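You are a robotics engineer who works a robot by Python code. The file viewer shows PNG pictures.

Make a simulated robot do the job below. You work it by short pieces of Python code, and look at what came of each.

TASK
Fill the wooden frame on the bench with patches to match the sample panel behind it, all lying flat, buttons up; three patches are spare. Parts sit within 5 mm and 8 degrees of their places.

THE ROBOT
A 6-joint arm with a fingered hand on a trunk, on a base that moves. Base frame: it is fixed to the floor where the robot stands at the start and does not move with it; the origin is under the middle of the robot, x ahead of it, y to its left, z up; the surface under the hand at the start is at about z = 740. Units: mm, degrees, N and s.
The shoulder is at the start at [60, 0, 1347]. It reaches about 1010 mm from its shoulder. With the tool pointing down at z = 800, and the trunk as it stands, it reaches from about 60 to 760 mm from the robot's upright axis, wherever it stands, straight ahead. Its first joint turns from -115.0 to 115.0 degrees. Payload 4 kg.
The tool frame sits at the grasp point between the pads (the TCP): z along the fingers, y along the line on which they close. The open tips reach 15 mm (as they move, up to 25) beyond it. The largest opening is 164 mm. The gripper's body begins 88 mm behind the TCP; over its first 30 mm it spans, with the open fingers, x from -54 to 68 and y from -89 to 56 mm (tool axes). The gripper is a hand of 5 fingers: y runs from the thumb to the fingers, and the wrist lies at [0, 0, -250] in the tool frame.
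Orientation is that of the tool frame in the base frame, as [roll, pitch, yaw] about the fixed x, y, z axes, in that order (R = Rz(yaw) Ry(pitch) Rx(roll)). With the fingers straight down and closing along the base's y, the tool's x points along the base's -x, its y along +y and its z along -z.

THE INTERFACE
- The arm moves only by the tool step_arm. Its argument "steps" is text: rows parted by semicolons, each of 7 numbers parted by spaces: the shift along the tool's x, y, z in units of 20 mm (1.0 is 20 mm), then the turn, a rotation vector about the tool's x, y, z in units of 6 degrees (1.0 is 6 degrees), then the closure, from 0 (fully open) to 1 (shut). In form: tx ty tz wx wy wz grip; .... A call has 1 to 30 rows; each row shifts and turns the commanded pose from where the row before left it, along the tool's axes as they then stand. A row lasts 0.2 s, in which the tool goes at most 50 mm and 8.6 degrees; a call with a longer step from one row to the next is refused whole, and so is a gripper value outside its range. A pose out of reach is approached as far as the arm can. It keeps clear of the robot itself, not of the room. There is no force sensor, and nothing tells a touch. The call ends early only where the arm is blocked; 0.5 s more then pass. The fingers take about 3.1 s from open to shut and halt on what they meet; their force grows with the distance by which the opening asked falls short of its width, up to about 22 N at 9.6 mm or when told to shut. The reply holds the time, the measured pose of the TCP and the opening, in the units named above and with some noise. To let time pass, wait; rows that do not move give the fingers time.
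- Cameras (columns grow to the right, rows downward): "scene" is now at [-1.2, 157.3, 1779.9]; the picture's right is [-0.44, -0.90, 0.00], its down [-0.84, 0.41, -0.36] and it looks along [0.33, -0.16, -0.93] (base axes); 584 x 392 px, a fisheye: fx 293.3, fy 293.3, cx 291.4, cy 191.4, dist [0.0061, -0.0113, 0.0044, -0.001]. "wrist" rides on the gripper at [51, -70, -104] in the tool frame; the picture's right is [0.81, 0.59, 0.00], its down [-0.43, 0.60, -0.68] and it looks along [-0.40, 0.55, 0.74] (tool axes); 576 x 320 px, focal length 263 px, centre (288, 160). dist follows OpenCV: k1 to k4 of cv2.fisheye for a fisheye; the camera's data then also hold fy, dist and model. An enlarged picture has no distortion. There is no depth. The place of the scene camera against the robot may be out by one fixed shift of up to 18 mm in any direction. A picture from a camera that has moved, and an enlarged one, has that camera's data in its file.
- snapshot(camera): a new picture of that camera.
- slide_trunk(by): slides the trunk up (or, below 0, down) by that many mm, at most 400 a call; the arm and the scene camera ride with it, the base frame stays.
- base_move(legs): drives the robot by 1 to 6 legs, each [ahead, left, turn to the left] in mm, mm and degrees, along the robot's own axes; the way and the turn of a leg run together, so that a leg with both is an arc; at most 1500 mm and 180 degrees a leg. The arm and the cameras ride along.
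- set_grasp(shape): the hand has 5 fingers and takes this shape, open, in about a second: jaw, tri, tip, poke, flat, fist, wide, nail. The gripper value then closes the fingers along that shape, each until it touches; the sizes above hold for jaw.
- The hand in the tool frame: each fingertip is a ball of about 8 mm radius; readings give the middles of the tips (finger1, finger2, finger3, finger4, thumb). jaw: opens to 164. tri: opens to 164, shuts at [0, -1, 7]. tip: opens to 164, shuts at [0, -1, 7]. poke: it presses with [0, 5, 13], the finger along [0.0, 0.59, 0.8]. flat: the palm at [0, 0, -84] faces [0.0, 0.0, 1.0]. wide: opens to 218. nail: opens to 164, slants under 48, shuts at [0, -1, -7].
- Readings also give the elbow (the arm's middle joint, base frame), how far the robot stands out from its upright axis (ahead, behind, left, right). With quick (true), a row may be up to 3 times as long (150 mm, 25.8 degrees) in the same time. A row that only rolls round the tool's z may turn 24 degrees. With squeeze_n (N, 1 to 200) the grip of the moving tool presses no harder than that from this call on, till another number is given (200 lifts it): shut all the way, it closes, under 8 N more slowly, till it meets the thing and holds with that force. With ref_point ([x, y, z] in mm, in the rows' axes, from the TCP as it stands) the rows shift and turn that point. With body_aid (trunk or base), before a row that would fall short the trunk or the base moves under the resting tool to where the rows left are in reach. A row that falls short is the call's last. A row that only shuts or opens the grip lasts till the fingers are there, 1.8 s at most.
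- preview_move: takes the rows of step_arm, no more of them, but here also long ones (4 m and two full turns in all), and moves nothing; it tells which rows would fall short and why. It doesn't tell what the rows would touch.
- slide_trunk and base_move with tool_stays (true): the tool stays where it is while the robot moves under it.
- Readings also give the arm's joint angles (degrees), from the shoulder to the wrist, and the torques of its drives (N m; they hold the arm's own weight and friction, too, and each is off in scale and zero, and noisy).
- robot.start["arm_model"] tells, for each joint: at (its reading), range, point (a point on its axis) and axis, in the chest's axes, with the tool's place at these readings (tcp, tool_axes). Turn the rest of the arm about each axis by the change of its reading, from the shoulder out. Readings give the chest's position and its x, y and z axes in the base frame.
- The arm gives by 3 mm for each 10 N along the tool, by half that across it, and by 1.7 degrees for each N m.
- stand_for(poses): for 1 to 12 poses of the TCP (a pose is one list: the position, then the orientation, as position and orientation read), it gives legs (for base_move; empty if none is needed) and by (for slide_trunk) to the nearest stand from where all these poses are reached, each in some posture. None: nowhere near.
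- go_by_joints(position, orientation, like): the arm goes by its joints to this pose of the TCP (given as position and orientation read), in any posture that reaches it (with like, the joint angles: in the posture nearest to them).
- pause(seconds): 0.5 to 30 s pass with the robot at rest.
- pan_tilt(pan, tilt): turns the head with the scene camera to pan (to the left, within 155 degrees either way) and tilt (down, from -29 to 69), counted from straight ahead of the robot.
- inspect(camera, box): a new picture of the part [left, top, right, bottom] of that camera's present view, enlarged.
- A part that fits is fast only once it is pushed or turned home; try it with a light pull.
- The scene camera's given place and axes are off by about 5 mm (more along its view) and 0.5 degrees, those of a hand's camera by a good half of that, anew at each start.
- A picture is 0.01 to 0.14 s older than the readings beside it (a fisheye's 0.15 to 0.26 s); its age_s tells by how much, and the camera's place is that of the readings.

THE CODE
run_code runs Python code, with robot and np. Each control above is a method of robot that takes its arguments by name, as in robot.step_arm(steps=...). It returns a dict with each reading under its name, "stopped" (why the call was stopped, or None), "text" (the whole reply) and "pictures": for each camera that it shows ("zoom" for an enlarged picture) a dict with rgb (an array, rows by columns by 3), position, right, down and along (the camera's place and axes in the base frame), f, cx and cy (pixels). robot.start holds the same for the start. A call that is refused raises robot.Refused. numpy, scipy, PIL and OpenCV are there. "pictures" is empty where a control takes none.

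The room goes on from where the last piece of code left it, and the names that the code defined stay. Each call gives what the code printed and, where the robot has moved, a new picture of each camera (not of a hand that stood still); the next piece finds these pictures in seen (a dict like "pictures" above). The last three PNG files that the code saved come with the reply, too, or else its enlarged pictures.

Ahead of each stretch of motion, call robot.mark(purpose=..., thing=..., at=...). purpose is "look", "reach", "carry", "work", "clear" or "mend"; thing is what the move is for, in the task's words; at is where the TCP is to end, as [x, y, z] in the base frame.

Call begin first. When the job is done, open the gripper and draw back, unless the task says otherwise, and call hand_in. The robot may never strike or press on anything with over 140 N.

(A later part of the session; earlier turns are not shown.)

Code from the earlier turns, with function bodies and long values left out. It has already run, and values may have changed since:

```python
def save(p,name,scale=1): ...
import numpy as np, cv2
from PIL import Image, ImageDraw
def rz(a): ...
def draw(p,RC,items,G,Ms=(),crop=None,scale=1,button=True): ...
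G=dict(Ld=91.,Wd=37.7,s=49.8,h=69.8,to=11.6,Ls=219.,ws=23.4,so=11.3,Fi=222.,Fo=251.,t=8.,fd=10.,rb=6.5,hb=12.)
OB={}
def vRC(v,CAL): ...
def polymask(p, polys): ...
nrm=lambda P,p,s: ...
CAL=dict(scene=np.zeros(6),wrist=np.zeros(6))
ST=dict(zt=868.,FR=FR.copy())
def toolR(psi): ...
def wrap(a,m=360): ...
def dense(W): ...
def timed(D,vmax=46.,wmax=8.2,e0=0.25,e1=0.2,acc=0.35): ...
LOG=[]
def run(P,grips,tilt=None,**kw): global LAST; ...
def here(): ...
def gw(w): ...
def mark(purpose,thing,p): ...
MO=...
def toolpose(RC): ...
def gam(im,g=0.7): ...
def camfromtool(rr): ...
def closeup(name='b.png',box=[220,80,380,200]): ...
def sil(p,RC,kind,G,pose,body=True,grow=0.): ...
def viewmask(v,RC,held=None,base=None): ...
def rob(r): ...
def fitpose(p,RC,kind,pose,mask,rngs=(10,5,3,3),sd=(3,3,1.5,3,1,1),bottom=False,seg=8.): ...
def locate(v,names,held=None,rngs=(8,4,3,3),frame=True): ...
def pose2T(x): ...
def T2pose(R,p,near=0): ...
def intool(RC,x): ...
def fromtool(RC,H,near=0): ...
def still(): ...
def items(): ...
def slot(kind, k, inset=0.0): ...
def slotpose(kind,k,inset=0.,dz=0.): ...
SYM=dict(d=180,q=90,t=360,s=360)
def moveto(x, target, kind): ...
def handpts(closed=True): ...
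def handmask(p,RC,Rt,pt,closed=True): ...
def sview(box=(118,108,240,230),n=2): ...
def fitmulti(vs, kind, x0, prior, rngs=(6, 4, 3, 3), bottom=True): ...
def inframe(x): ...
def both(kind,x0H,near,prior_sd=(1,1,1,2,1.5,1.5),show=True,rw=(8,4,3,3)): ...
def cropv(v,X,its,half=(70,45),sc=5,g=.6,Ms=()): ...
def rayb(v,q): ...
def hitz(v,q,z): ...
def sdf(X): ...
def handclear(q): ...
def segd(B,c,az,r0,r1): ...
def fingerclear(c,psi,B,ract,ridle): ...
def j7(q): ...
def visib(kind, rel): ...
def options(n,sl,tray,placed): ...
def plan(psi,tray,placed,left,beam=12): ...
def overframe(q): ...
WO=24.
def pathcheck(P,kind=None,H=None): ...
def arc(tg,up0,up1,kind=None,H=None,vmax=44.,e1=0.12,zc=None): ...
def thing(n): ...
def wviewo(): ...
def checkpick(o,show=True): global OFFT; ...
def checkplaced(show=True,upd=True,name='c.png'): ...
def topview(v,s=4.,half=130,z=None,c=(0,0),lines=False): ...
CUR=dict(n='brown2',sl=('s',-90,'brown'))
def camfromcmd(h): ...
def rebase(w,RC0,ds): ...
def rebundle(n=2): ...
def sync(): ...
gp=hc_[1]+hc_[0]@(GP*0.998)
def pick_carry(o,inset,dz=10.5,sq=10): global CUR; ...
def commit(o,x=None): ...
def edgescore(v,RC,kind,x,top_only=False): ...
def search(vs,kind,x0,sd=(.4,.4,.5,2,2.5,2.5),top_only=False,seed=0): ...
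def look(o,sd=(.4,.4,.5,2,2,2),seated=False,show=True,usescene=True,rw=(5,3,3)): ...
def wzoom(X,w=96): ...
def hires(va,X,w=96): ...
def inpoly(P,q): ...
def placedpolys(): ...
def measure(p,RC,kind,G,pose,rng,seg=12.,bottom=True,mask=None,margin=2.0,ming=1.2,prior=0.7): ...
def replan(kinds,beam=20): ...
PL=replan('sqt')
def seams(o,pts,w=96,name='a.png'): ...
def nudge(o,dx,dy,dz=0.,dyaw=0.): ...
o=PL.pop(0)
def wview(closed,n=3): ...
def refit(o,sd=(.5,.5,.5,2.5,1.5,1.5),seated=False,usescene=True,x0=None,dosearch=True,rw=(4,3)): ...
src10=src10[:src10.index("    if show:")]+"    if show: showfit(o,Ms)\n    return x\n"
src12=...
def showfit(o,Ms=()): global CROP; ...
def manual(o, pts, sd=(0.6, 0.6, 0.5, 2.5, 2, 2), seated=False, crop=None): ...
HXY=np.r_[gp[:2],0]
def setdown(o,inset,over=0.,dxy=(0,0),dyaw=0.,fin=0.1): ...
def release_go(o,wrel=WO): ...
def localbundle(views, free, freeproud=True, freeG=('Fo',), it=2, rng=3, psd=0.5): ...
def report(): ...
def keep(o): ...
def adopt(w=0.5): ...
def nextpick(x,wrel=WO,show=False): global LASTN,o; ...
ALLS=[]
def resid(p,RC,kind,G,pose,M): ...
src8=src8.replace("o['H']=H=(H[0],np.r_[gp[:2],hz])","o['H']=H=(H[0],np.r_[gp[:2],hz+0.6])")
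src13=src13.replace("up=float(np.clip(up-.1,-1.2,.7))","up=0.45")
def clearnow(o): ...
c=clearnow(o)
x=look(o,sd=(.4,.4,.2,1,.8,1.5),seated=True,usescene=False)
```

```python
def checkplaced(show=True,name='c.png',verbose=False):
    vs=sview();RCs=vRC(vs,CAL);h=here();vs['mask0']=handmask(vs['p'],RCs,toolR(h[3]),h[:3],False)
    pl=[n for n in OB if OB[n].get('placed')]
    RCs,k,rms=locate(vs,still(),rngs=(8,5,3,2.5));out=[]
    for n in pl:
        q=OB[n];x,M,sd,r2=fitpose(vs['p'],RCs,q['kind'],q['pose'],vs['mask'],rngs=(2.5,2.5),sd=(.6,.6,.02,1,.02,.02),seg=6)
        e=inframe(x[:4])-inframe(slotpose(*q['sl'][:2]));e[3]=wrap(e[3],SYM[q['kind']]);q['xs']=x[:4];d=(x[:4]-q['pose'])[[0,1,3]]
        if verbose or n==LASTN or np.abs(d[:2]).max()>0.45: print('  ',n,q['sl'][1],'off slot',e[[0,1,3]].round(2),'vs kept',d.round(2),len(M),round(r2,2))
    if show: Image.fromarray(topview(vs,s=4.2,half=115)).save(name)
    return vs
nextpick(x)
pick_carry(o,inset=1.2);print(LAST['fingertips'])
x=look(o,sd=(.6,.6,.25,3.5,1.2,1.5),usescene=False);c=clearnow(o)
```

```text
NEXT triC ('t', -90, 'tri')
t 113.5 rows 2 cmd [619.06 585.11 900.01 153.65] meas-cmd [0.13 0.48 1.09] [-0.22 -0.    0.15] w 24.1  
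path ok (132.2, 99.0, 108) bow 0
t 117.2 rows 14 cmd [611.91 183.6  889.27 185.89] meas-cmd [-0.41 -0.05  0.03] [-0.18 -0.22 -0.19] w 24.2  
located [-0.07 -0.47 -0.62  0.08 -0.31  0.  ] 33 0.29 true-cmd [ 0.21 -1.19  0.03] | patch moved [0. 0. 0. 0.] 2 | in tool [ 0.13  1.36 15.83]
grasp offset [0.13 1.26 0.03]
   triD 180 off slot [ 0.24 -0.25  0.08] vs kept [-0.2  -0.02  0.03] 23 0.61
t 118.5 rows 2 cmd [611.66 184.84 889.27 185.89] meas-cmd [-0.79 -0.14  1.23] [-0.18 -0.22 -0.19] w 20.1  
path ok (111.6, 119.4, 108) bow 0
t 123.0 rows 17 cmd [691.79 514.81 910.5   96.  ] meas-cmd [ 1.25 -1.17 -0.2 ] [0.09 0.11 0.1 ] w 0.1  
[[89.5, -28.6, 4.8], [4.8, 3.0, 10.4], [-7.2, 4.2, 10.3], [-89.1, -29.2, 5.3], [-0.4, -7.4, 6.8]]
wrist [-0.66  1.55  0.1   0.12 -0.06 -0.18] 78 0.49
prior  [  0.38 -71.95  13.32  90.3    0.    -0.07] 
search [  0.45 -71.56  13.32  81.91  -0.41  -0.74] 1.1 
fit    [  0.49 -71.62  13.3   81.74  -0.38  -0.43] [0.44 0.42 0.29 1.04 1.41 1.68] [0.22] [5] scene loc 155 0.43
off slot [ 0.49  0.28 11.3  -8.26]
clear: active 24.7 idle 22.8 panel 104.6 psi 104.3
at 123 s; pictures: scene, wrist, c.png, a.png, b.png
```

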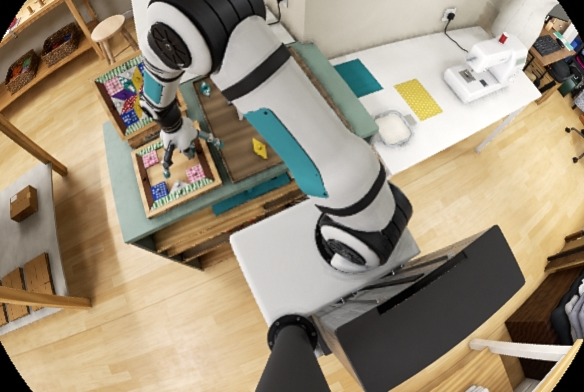

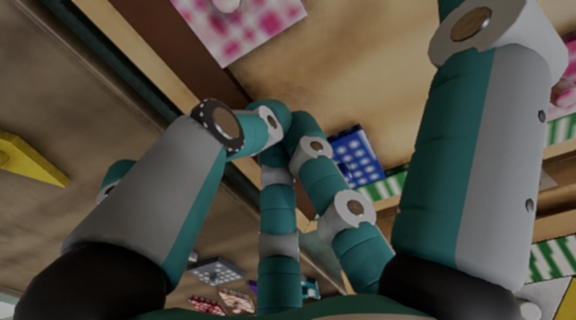

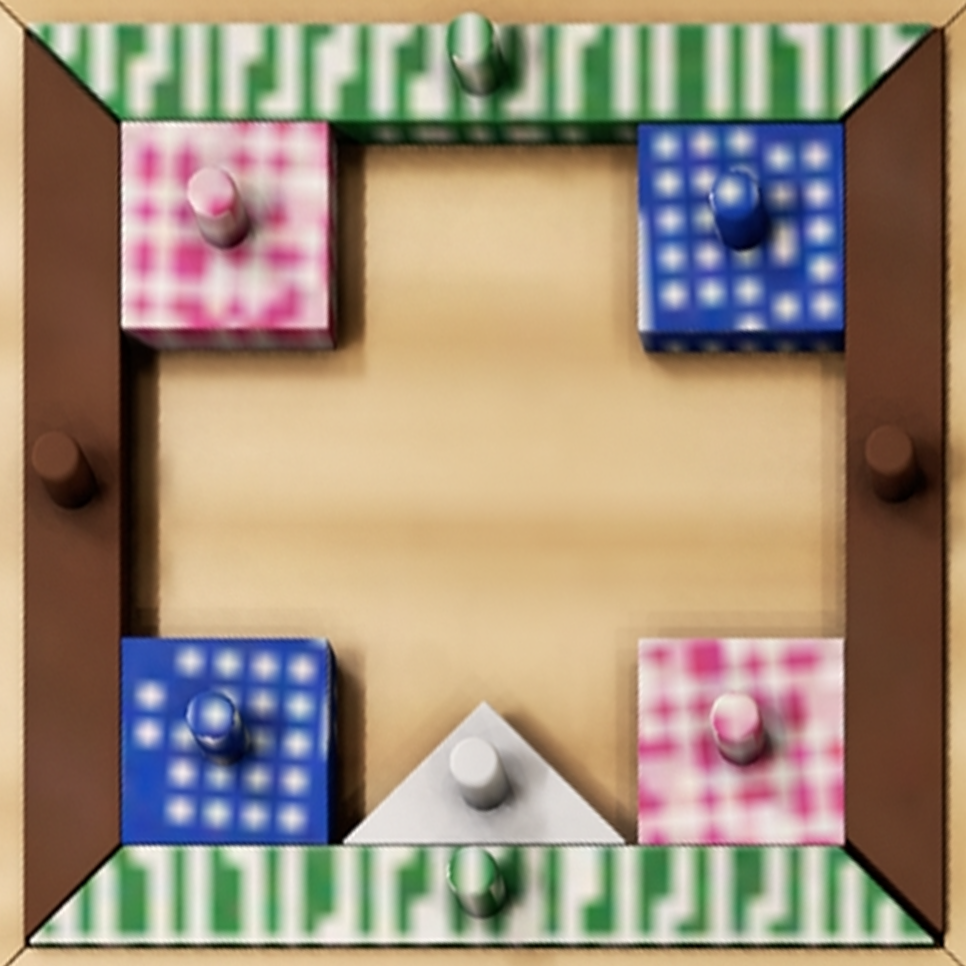

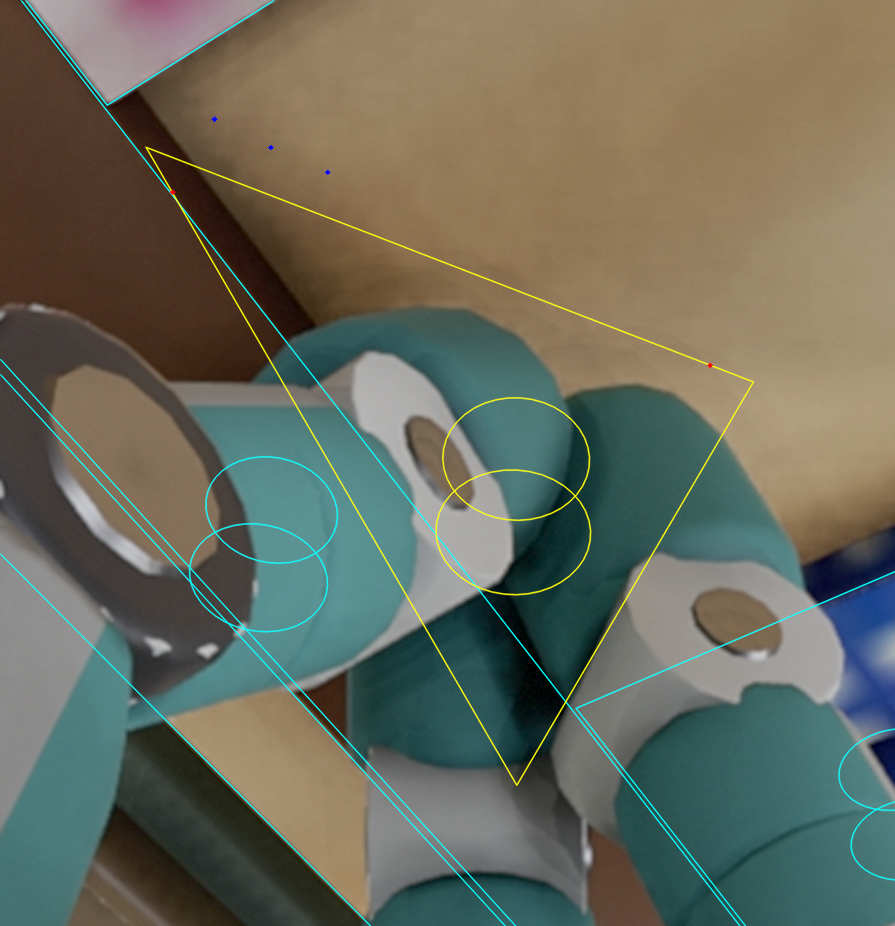

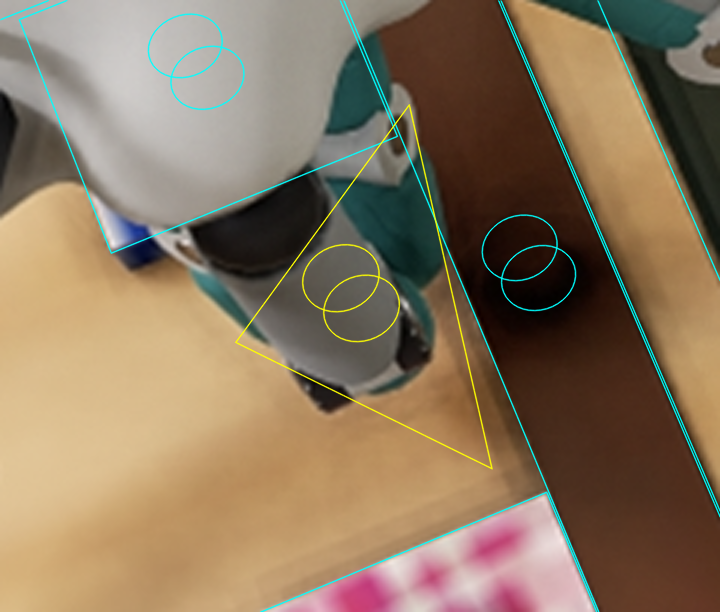

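```python
for l in LOG[-3:]: print(l['cmd'].round(1),l['r']['width'],l['r']['fingertips'],l['r']['joint torques'])
z=robot.inspect(camera='scene',box=[190,40,380,230])['pictures']['zoom'];save(z,'a.png',1.8)
Image.fromarray(gam(draw(o['v']['p'],vRC(o['v'],CAL),items()+[('t',OB['triC']['pose'],(255,255,0))],G,crop=(400,50,1200,650),scale=1.6))).save('b.png')
Image.fromarray(gam(o['va']['p']['rgb'])).save('c.png')
```

```text
[611.9 183.6 889.3 185.9] 24.2 [[110.9, -35.7, -9.4], [11.9, 16.7, 6.8], [-11.4, 16.3, 6.3], [-113.5, -35.5, -11.2], [-0.1, -19.6, 6.6]] [-1.24, -15.97, -1.61, -3.27, 0.11, 0.12, 0.12]
[611.7 184.8 889.3 185.9] 20.1 [[108.6, -34.8, -7.7], [7.3, 10.1, 6.6], [-12.1, 16.0, 5.9], [-111.7, -35.7, -11.4], [-0.1, -19.6, 6.6]] [-0.74, -16.28, -1.87, -3.63, 0.24, 0.18, 0.04]
[691.8 514.8 910.5  96. ] 0.1 [[89.5, -28.6, 4.8], [4.8, 3.0, 10.4], [-7.2, 4.2, 10.3], [-89.1, -29.2, 5.3], [-0.4, -7.4, 6.8]] [-0.47, -21.59, -1.33, -5.64, 0.35, 0.32, 0.05]
at 123 s; pictures: a.png, b.png, c.png
```

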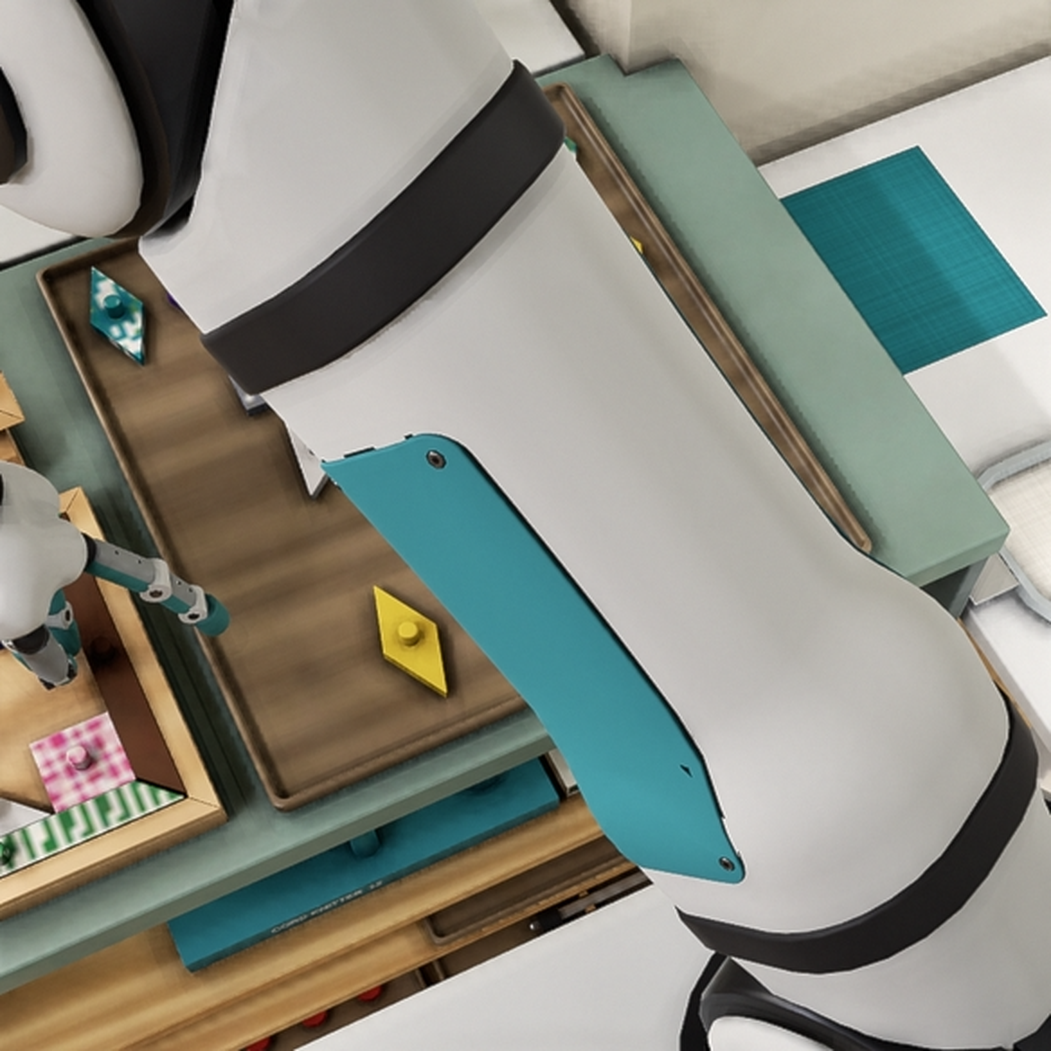

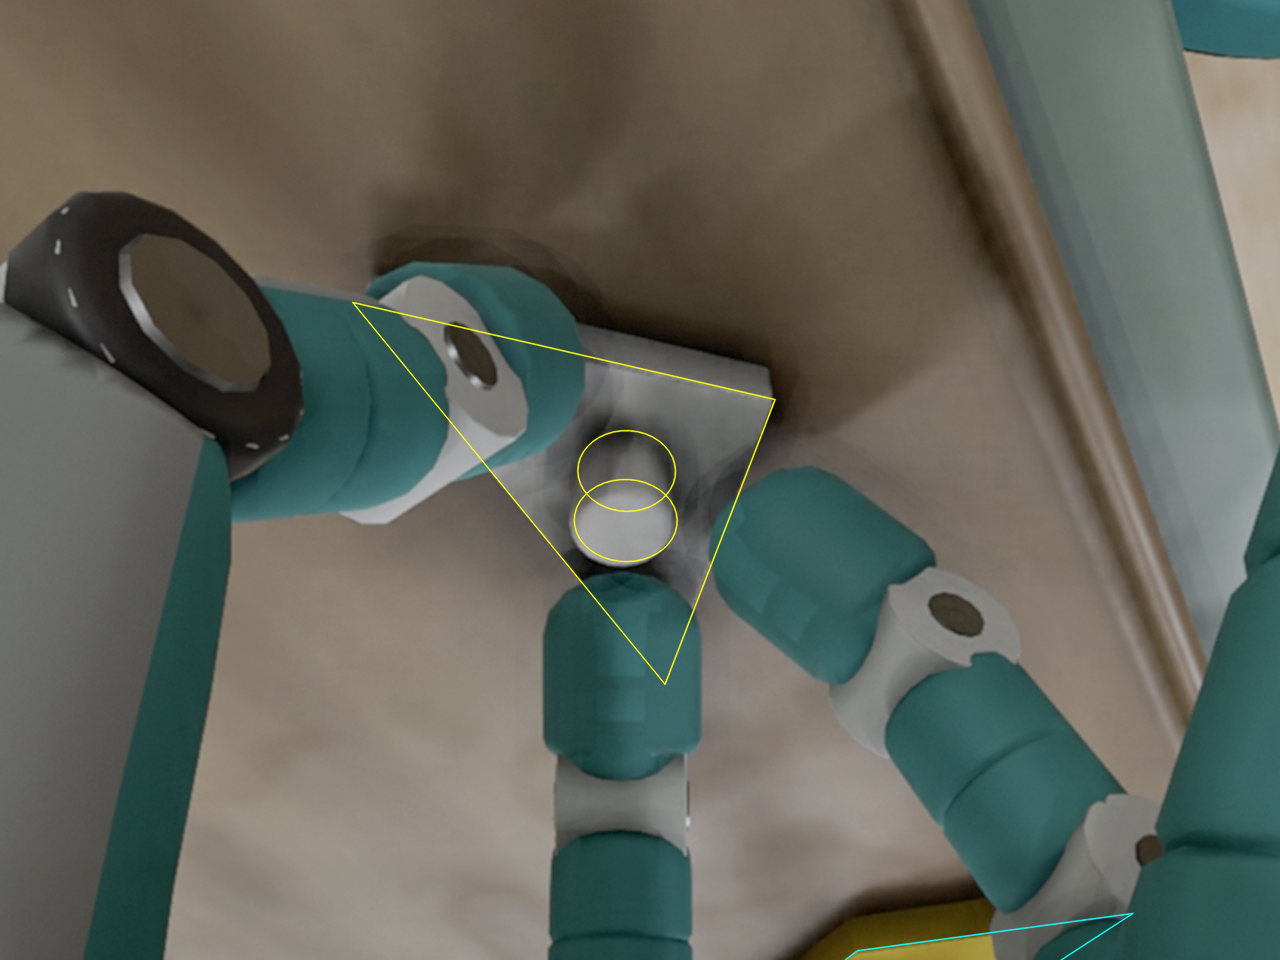

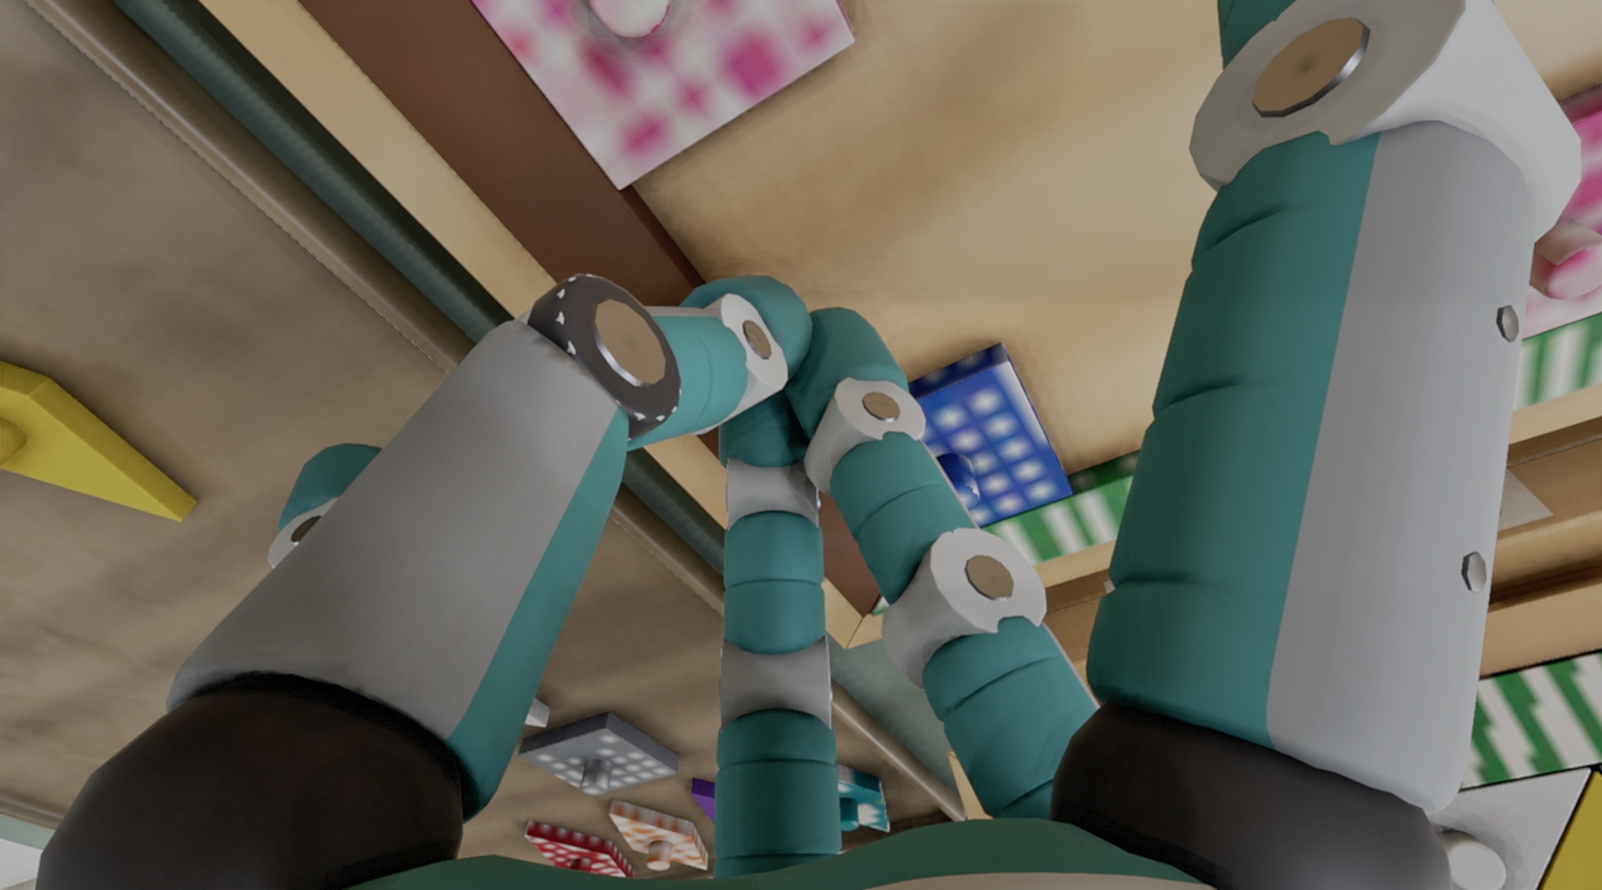

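```python
OB['triC']['held']=False;HZ=gp[2]=16.3
b=OB['triC']['pose'];tg=np.array([b[0],b[1],b[2]+HZ+20,o['pk']])
mark('mend',thing('triC'),tg)
P=arc(tg,4,4);g=np.r_[1.,np.full(len(P)-1,gw(WO))];run(P,g)
v=wviewo();RC,k,rms=locate(v,[n for n in still() if n!='triC'],rngs=(10,5,3,3));print(v['d'].round(2),k,rms)
Image.fromarray(gam(draw(v['p'],RC,items(),G,list(v['M'].values())))).save('a.png')
```

```text
path ok (113.0, 99.0, 108) bow 0
t 126.4 rows 15 cmd [611.9  183.7  909.77 185.89] meas-cmd [-0.33  0.52  1.33] [ 0.19  0.12 -0.19] w 24.2  
[ 0.5   0.21 -0.79 -0.08 -0.16  0.  ] 43 0.29960185278648577
at 126 s; pictures: scene, wrist, a.png
```

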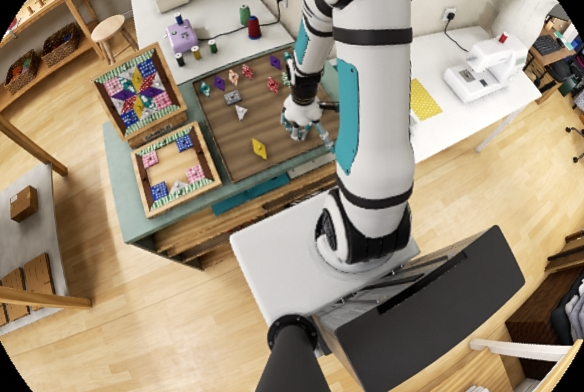

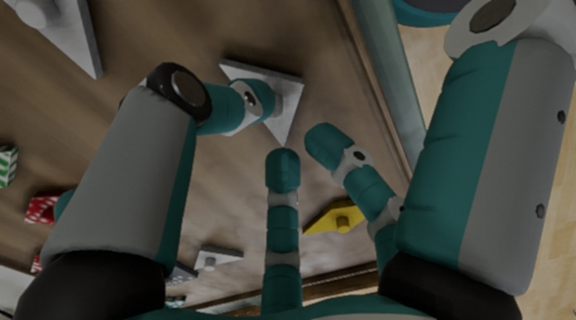

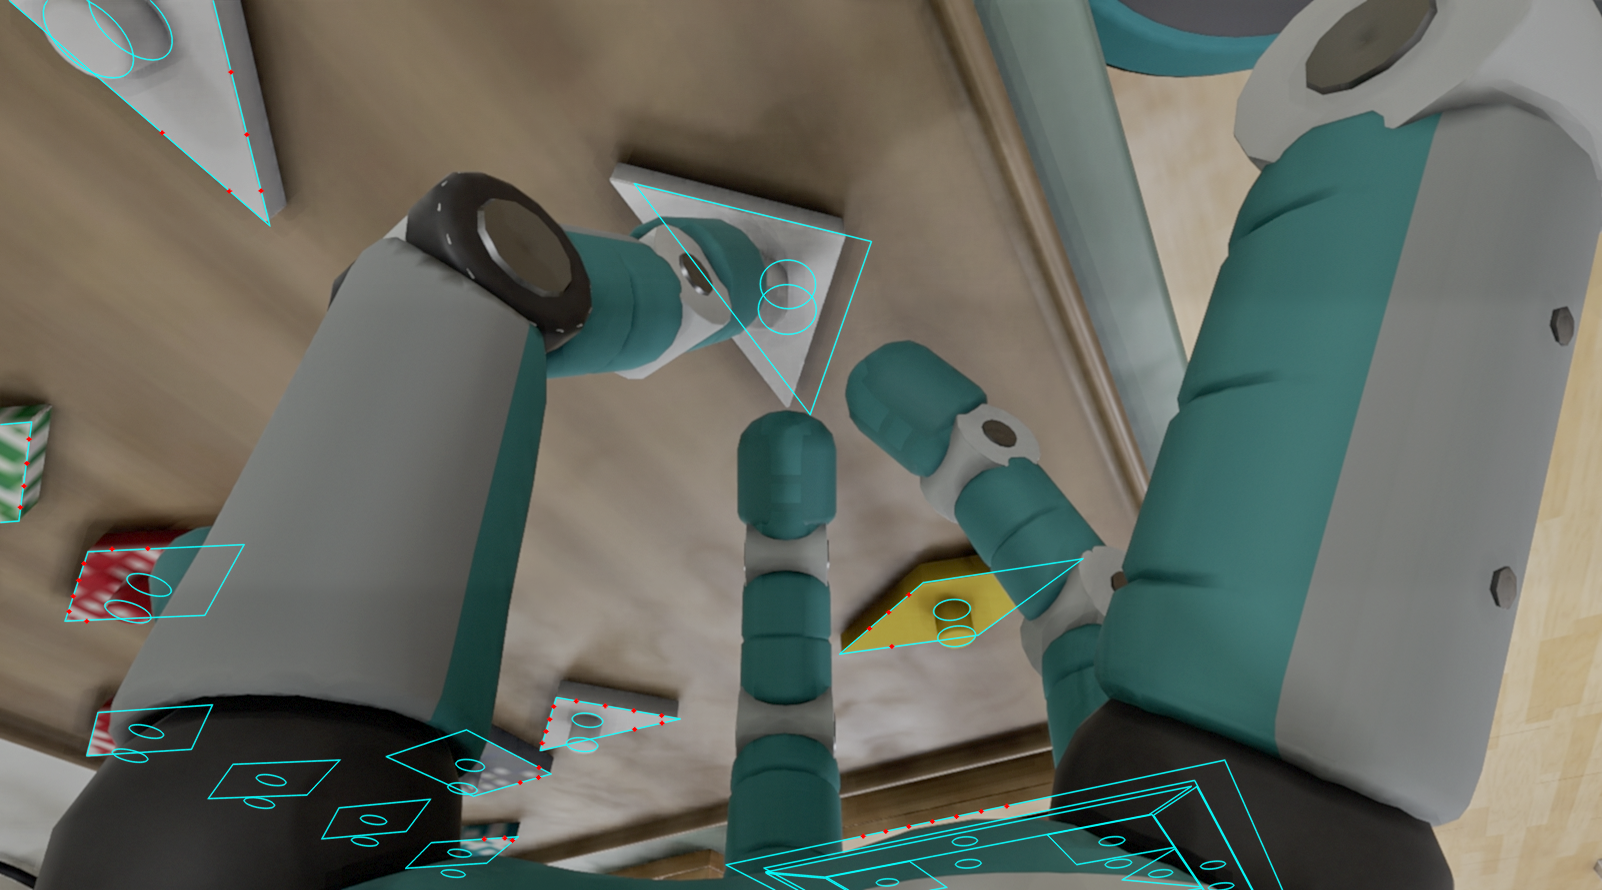

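```python
x0=np.r_[OB['triC']['pose'],0,0]
xs,sc=search([v],'t',x0,sd=(4,4,.01,3,.01,.01));x,M,sd,r2=fitpose(v['p'],RC,'t',xs,v['mask0'],rngs=(3,3),sd=(2,2,.02,2,.02,.02),seg=5);print((x-x0).round(2),len(M),r2)
OB['triC']['pose']=x[:4].copy()
src15='''
def checkpick(o,show=True):
    n=o['n'];v=wviewo();RC,k,rms=locate(v,still(),rngs=(10,5,3,3));Rt,pt=toolpose(RC)
    v['mask0']=polymask(v['p'],MO24)
    x,M,sd,r2=fitpose(v['p'],RC,OB[n]['kind'],OB[n]['pose'],v['mask0'],rngs=(5,3),sd=(1,1,.05,1,.05,.05),seg=4.5,bottom=True)
    H=intool(RC,x);off=pt-here()[:3]
    print('located',v['d'].round(2),k,round(rms,2),'true-cmd',off.round(2),'| patch moved',(x[:4]-OB[n]['pose']).round(2),len(M),'| in tool',H[1].round(2))
    if show: Image.fromarray(gam(draw(v['p'],RC,items()+[(OB[n]['kind'],x,(255,255,0))],G,[M],crop=(450,80,1150,620),scale=1.5))).save('a.png')
    o.update(v=v,H=H,x=x,off=off);return v
def gripstate():
    f=np.array(LAST['fingertips'])[[1,2,4]];return np.hypot(f[:,0],f[:,1]),f[:,2]
def pick(o,sq=10):
    n=o['n'];H=o['H'];h=here();e=toolR(h[3])@(H[1]-gp);e[2]=0 if -0.7<e[2]<0.25 else e[2];rows=[];gr=[];hz=H[1][2]
    if np.linalg.norm(e[:2])>1.1 or e[2]!=0: h=h+np.r_[e,0];rows.append(h);gr.append(gw(WO));hz+=e[2]
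    mark('reach',thing(n),h);rows.append(h);gr.append(1.);run(rows,gr,squeeze_n=sq)
    r_,z_=gripstate()
    if r_.max()>14.5: print('waiting for the tips',r_.round(1),z_);run([h,h],1.);r_,z_=gripstate()
    print('tips r',r_.round(1),'z',z_)
    if r_.max()>14.5 or r_.mean()<9.8: raise RuntimeError('grip not right')
    o['H']=(H[0],np.r_[gp[:2],hz+0.5]);o['psi0']=h[3]
def carry(o,inset,dz=10.5,T=None):
    global CUR
    n=o['n'];kind=OB[n]['kind'];b=o['x'];H=o['H'];CUR=o;OB[n]['held']=True
    T=slotpose(kind,o['sl'][1],inset,dz) if T is None else T+[0,0,dz,0];pp=o['pp']+wrap(T[3]-(o['pp']+b[3]-o['psi0']),SYM[kind])
    tg=np.r_[T[:3]-toolR(pp)@H[1],pp];o['yaw']=b[3]+pp-o['psi0']
    P=arc(tg,22,10,kind,H);P=np.vstack([P,P[-1]])
    mark('carry',thing(n),tg-[0,0,dz,0]);run(P,1.);r_,z_=gripstate();print('tips r',r_.round(1),'z',z_)
    if LAST['width']<3: OB[n]['held']=False;raise RuntimeError('hand is empty')
def pick_carry(o,inset,**kw): pick(o);carry(o,inset,**kw)
'''
open('tk15.py','w').write(src15);exec(src15)
p=v['p']
MO24=[nrm([(20,900),(50,820),(105,725),(105,705),(180,540),(210,525),(335,305),(328,295),(370,240),(403,218),(415,195),(450,168),(485,172),(570,225),(630,228),(655,212),(725,214),(765,248),(770,290),(755,330),(690,358),(640,383),(600,380),(552,380),(500,750),(470,790),(470,900)],p,1),
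 nrm([(733,440),(760,410),(815,408),(841,440),(848,860),(722,860)],p,1),
 nrm([(842,390),(865,345),(915,335),(985,388),(1030,415),(1045,460),(1105,540),(1125,540),(1170,400),(1185,370),(1225,215),(1245,170),(1225,140),(1230,85),(1310,-5),(1610,-5),(1610,260),(1490,810),(1460,900),(1045,900),(1045,700),(1015,640),(950,520),(915,485),(855,440)],p,1),MO[3]]
Rt,pt=toolpose(RC);tg=here();tg[:3]+=x[:3]-toolR(tg[3])@gp-pt
mark('mend',thing('triC'),tg);P=timed(dense([[*here(),0],[tg[0],tg[1],tg[2]+10,tg[3],6],[*tg,0]]),vmax=12);run(P,gw(WO))
checkpick(o);print((o['H'][1]-gp).round(2),LAST['fingertips'])
```

```text
[ 3.84 -4.03 -0.    0.16  0.   -0.  ] 14 0.6827779928851055
t 128.0 rows 5 cmd [615.98 179.72 888.93 185.89] meas-cmd [-0.14 -0.42  1.37] [ 0.1   0.01 -0.29] w 24.2  
located [-0.06 -0.22 -0.93 -0.11 -0.21  0.09] 34 0.27 true-cmd [ 0.16 -0.79  0.7 ] | patch moved [ 0.22 -0.09 -0.   -0.02] 14 | in tool [ 0.16  0.66 16.16]
[ 0.16  0.56 -0.14] [[111.3, -36.6, -8.5], [11.5, 15.7, 7.3], [-11.9, 16.5, 5.5], [-112.6, -37.0, -11.1], [0.5, -20.3, 6.3]]
at 128 s; pictures: scene, wrist, a.png
```

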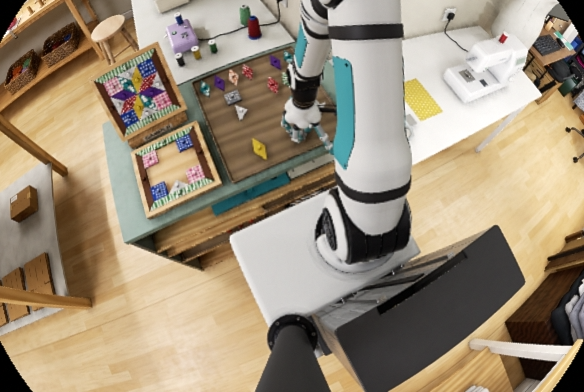

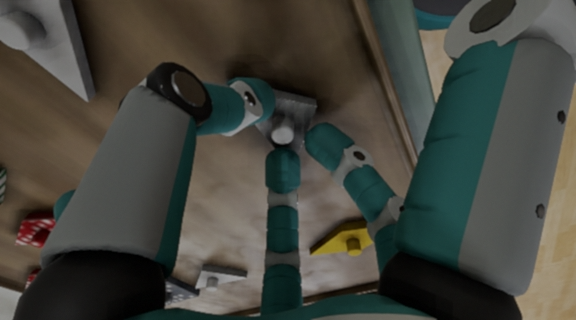

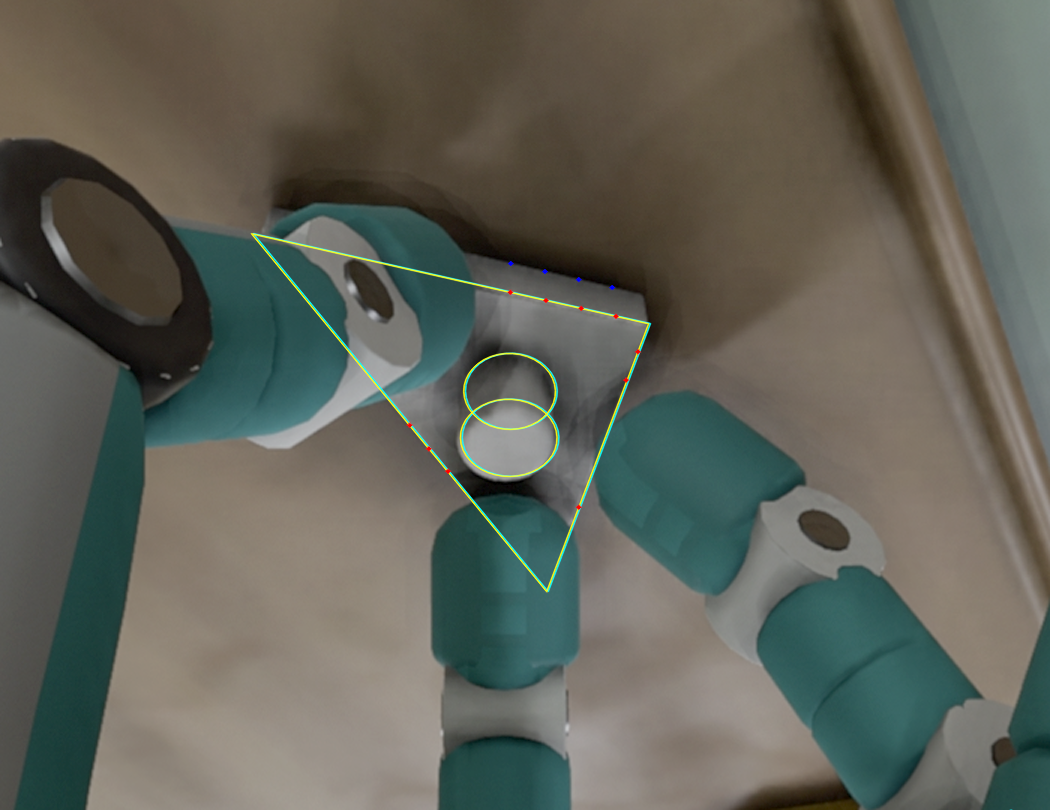

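```python
G['hb']=10.8
pick_carry(o,inset=1.2)
x=look(o,sd=(.6,.6,.25,3.5,1.2,1.5),usescene=False);c=clearnow(o)
```

```text
t 129.5 rows 1 cmd [615.98 179.72 888.93 185.89] meas-cmd [-0.27 -0.36  1.47] [ 0.1   0.01 -0.29] w 7.8  
tips r [11.2 12.3 10. ] z [6.4 6.4 5. ]
path ok (111.7, 119.4, 109) bow 0
t 133.3 rows 17 cmd [691.79 514.81 910.73  95.85] meas-cmd [ 0.04 -0.76  0.77] [ 0.03 -0.3   0.15] w 7.7  
tips r [12.  12.3 10. ] z [5.2 6.4 5. ]
wrist [-1.48  0.7   0.32 -0.12  0.07 -0.1 ] 88 0.5
prior  [  0.17 -72.35  12.91  90.34  -0.05  -0.06] 
search [  0.94 -73.36  13.    90.76  -0.3    0.67] 4.2 
fit    [  0.93 -73.34  13.01  90.87  -0.45   0.55] [0.16 0.13 0.27 0.88 1.13 1.28] [0.08] [17] scene loc 155 0.43
off slot [ 0.93 -1.44 11.01  0.87]
clear: active 23.6 idle 32.4 panel 108.5 psi 95.0
at 133 s; pictures: scene, wrist, a.png, b.png
```

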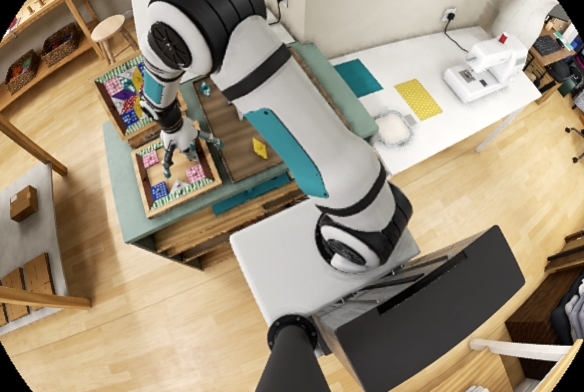

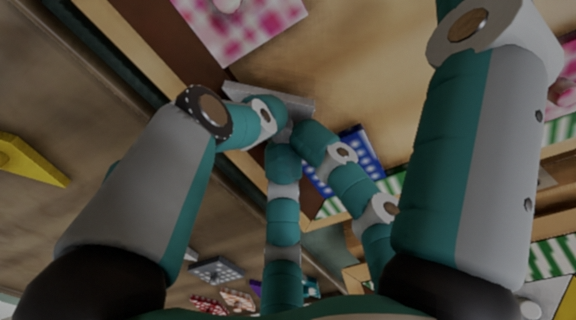

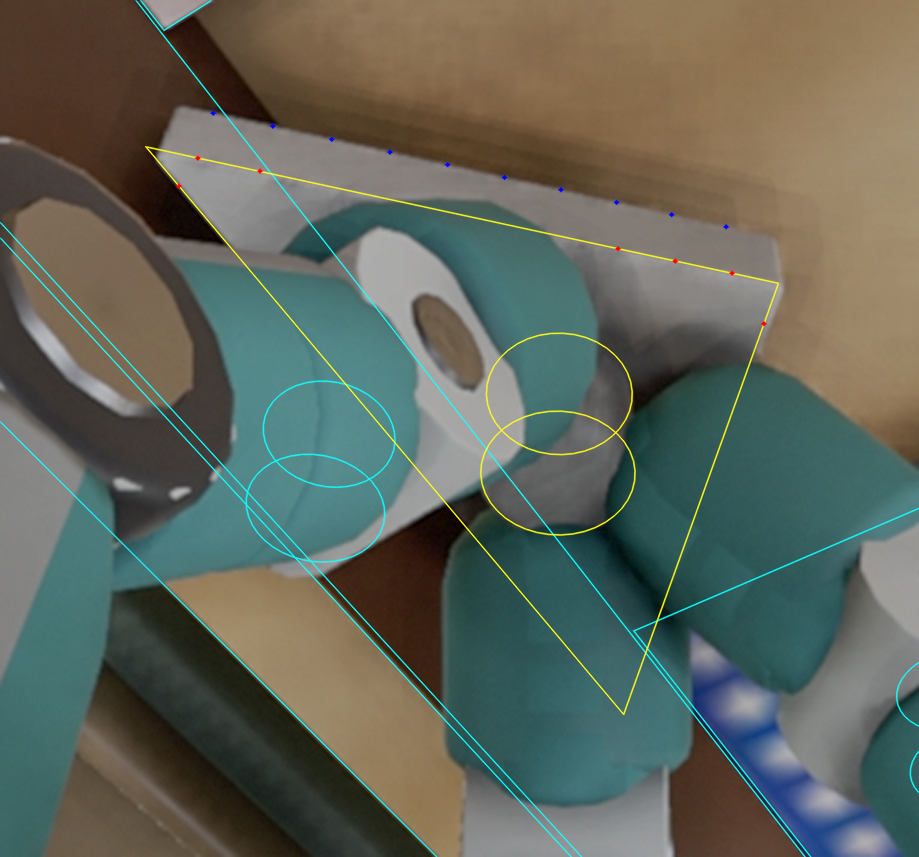

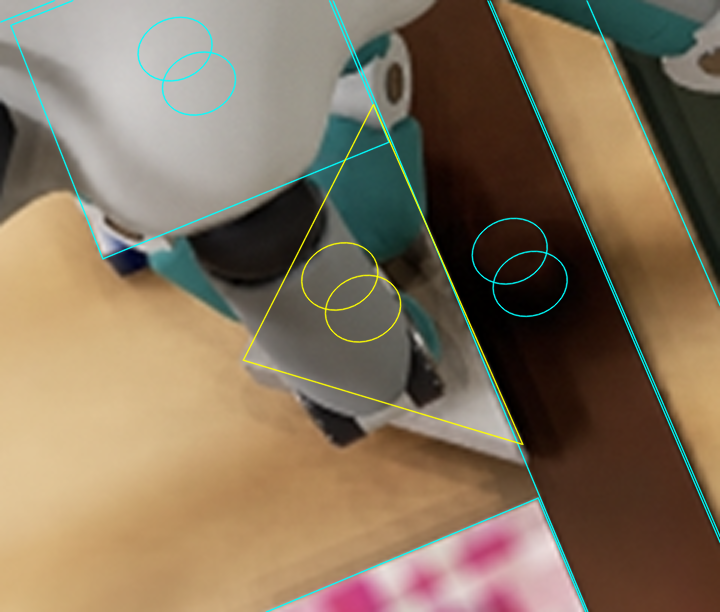

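```python
setdown(o,inset=1.3,over=0.2,dxy=(-0.15,0),fin=0.15);print(LAST['joint torques'])
x=look(o,sd=(.4,.4,.2,1,.8,1.5),seated=True,usescene=False)
```

```text
t 134.7 rows 6 cmd [690.7  516.04 899.87  94.99] meas-cmd [-0.02 -0.93  0.53] [ 0.   -0.    0.01] w 7.7  
[-0.84, -21.7, -1.77, -5.21, 0.2, 0.18, 0.15]
wrist [-0.51  0.42  0.12 -0.07 -0.04 -0.04] 70 0.42
prior  [ -0.2  -71.28   2.04  89.88  -0.39   0.57] 
search [ -0.03 -70.83   2.18  90.35   0.    -0.43] 2.7 
fit    [ -0.1  -71.16   2.09  89.96  -0.27   0.45] [0.2  0.22 0.23 0.67 0.9  1.49] [0.76] [7] scene loc 152 0.44
off slot [-0.1   0.74  0.09 -0.04]
at 135 s; pictures: scene, wrist, a.png, b.png
```

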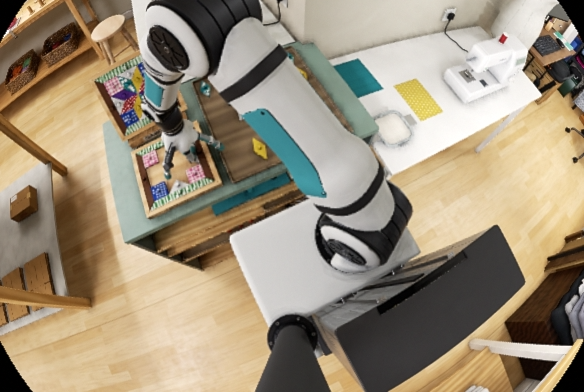

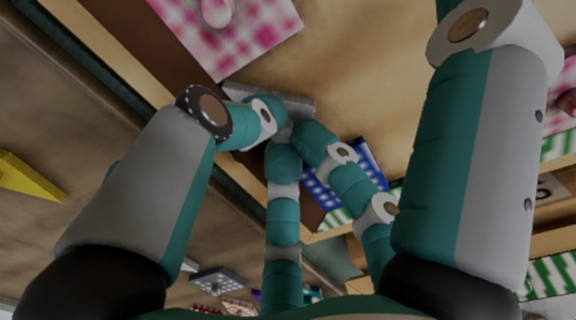

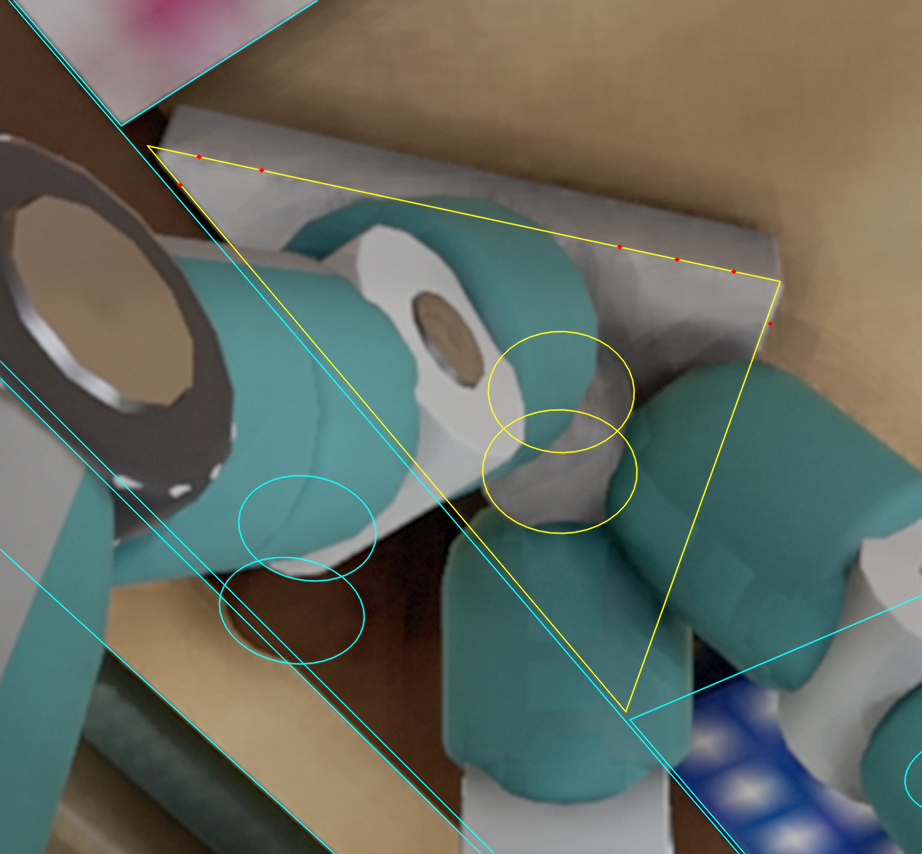

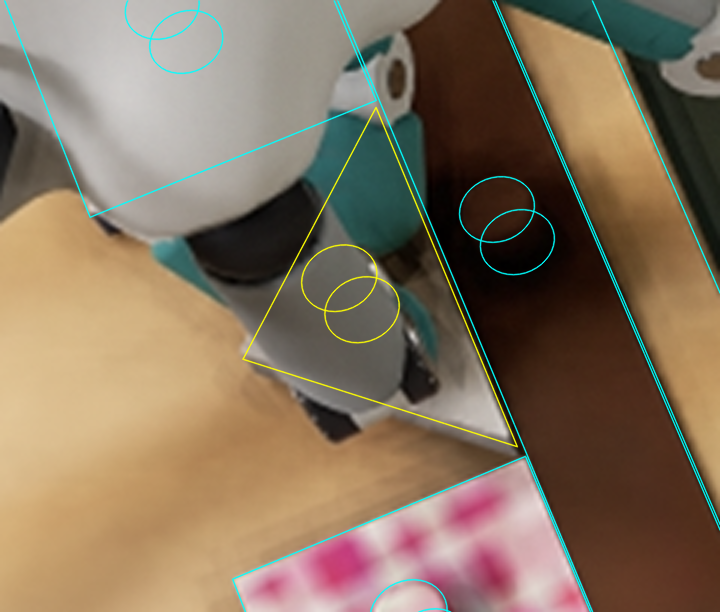

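```python
src16='''
def release_go(o,wrel=WO,pre=None):
    b=OB[o['n']]['pose'];tg=np.array([b[0],b[1],b[2]+HZ,o['pk']]);tg[:2]-=(toolR(o['pk'])@HXY)[:2];tg[2]-=0.25
    release(wrel,pre)
    P=arc(tg,14,16)
    mark('reach',thing(o['n']),tg);g=np.full(len(P),gw(WO));g[:3]=gw(wrel)
    return run(P,g)
def release(wrel,pre=None):
    h=here();rows=[];g=[]
    if pre is not None: h=h+np.r_[rz(ST['FR'][3])@[pre[0],pre[1],0],0];rows+=[h,h];g+=[1.,1.]
    h=h+[0,0,0.45,0];mark('clear',thing(CUR['n']),h+[0,0,14,0]);run(rows+[h,h],g+[gw(wrel)]*2);print('released',gripstate()[0].round(1),gripstate()[1])
def nextpick(x,wrel=WO,show=False,pre=None):
    global o,LASTN
    keep(o);commit(o,x);LASTN=o['n'];o=PL.pop(0);print('NEXT',o['n'],o['sl'])
    release_go(o,wrel,pre);checkpick(o,show=show);print('grasp offset',(o['H'][1]-gp).round(2));vs=checkplaced();ALLS.append((vs,None,[n for n in OB if OB[n].get('placed')]));adopt(0.5)
    if np.abs(o['H'][1]-gp).max()>2.5: raise RuntimeError('look first')
'''
open('tk16.py','w').write(src16);exec(src16)
x[1]-=0.45
nextpick(x,pre=(0,-0.7))
pick_carry(o,inset=1.3)
x=look(o,sd=(.6,.6,.25,3.5,1.2,1.5),usescene=False);c=clearnow(o)
```

```text
NEXT triB ('t', 0, 'tri')
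t 136.8 rows 4 cmd [690.71 515.34 900.32  94.99] meas-cmd [-0.16  0.15  0.88] [ 0.   -0.    0.01] w 24.0  
released [20.7 20.1 19.2] [6.1 7.1 6.2]
path ok (110.0, 99.0, 25) bow 0
t 141.0 rows 15 cmd [682.06  84.05 889.52  89.93] meas-cmd [-0.7   1.14  0.28] [-0.1  -0.1  -0.03] w 24.0  
located [-0.48  0.44  0.2  -0.03 -0.06  0.03] 8 0.15 true-cmd [ 0.05 -0.79  0.2 ] | patch moved [ 0.03  0.08  0.   -0.19] 27 | in tool [ 0.88  0.08 16.24]
grasp offset [ 0.88 -0.02 -0.06]
   triC -90 off slot [-1.23  1.24 -0.56] vs kept [-1.14  0.94 -0.52] 25 0.18
t 142.5 rows 1 cmd [682.06  84.05 889.52  89.93] meas-cmd [-0.59  1.71 -0.02] [-0.1  -0.1  -0.03] w 8.2  
tips r [12.9  9.3 12. ] z [5.7 5.8 6.1]
path ok (53.1, 69.4, 32) bow 0
t 146.7 rows 17 cmd [761.99 585.92 910.81  90.19] meas-cmd [-0.86  1.64  0.99] [-0.2  -0.1  -0.29] w 7.6  
tips r [12.6  9.3 12. ] z [6.6 5.8 6.1]
wrist [-0.22 -0.14 -0.27 -0.26 -0.24 -0.02] 75 0.49
prior  [ 70.3   -0.82  12.99 179.91   0.27   0.09] 
search [ 69.68   0.49  13.05 180.14   1.08  -0.44] 4.5 
fit    [ 69.71   0.57  13.09 179.88   1.45  -0.73] [0.25 0.19 0.28 0.57 0.89 1.01] [0.29] [23] scene loc 167 0.48
off slot [-2.18  0.57 11.09 -0.12]
clear: active 14.1 idle 28.7 panel 46.8 psi 90.3
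at 147 s; pictures: scene, wrist, c.png, a.png, b.png
```

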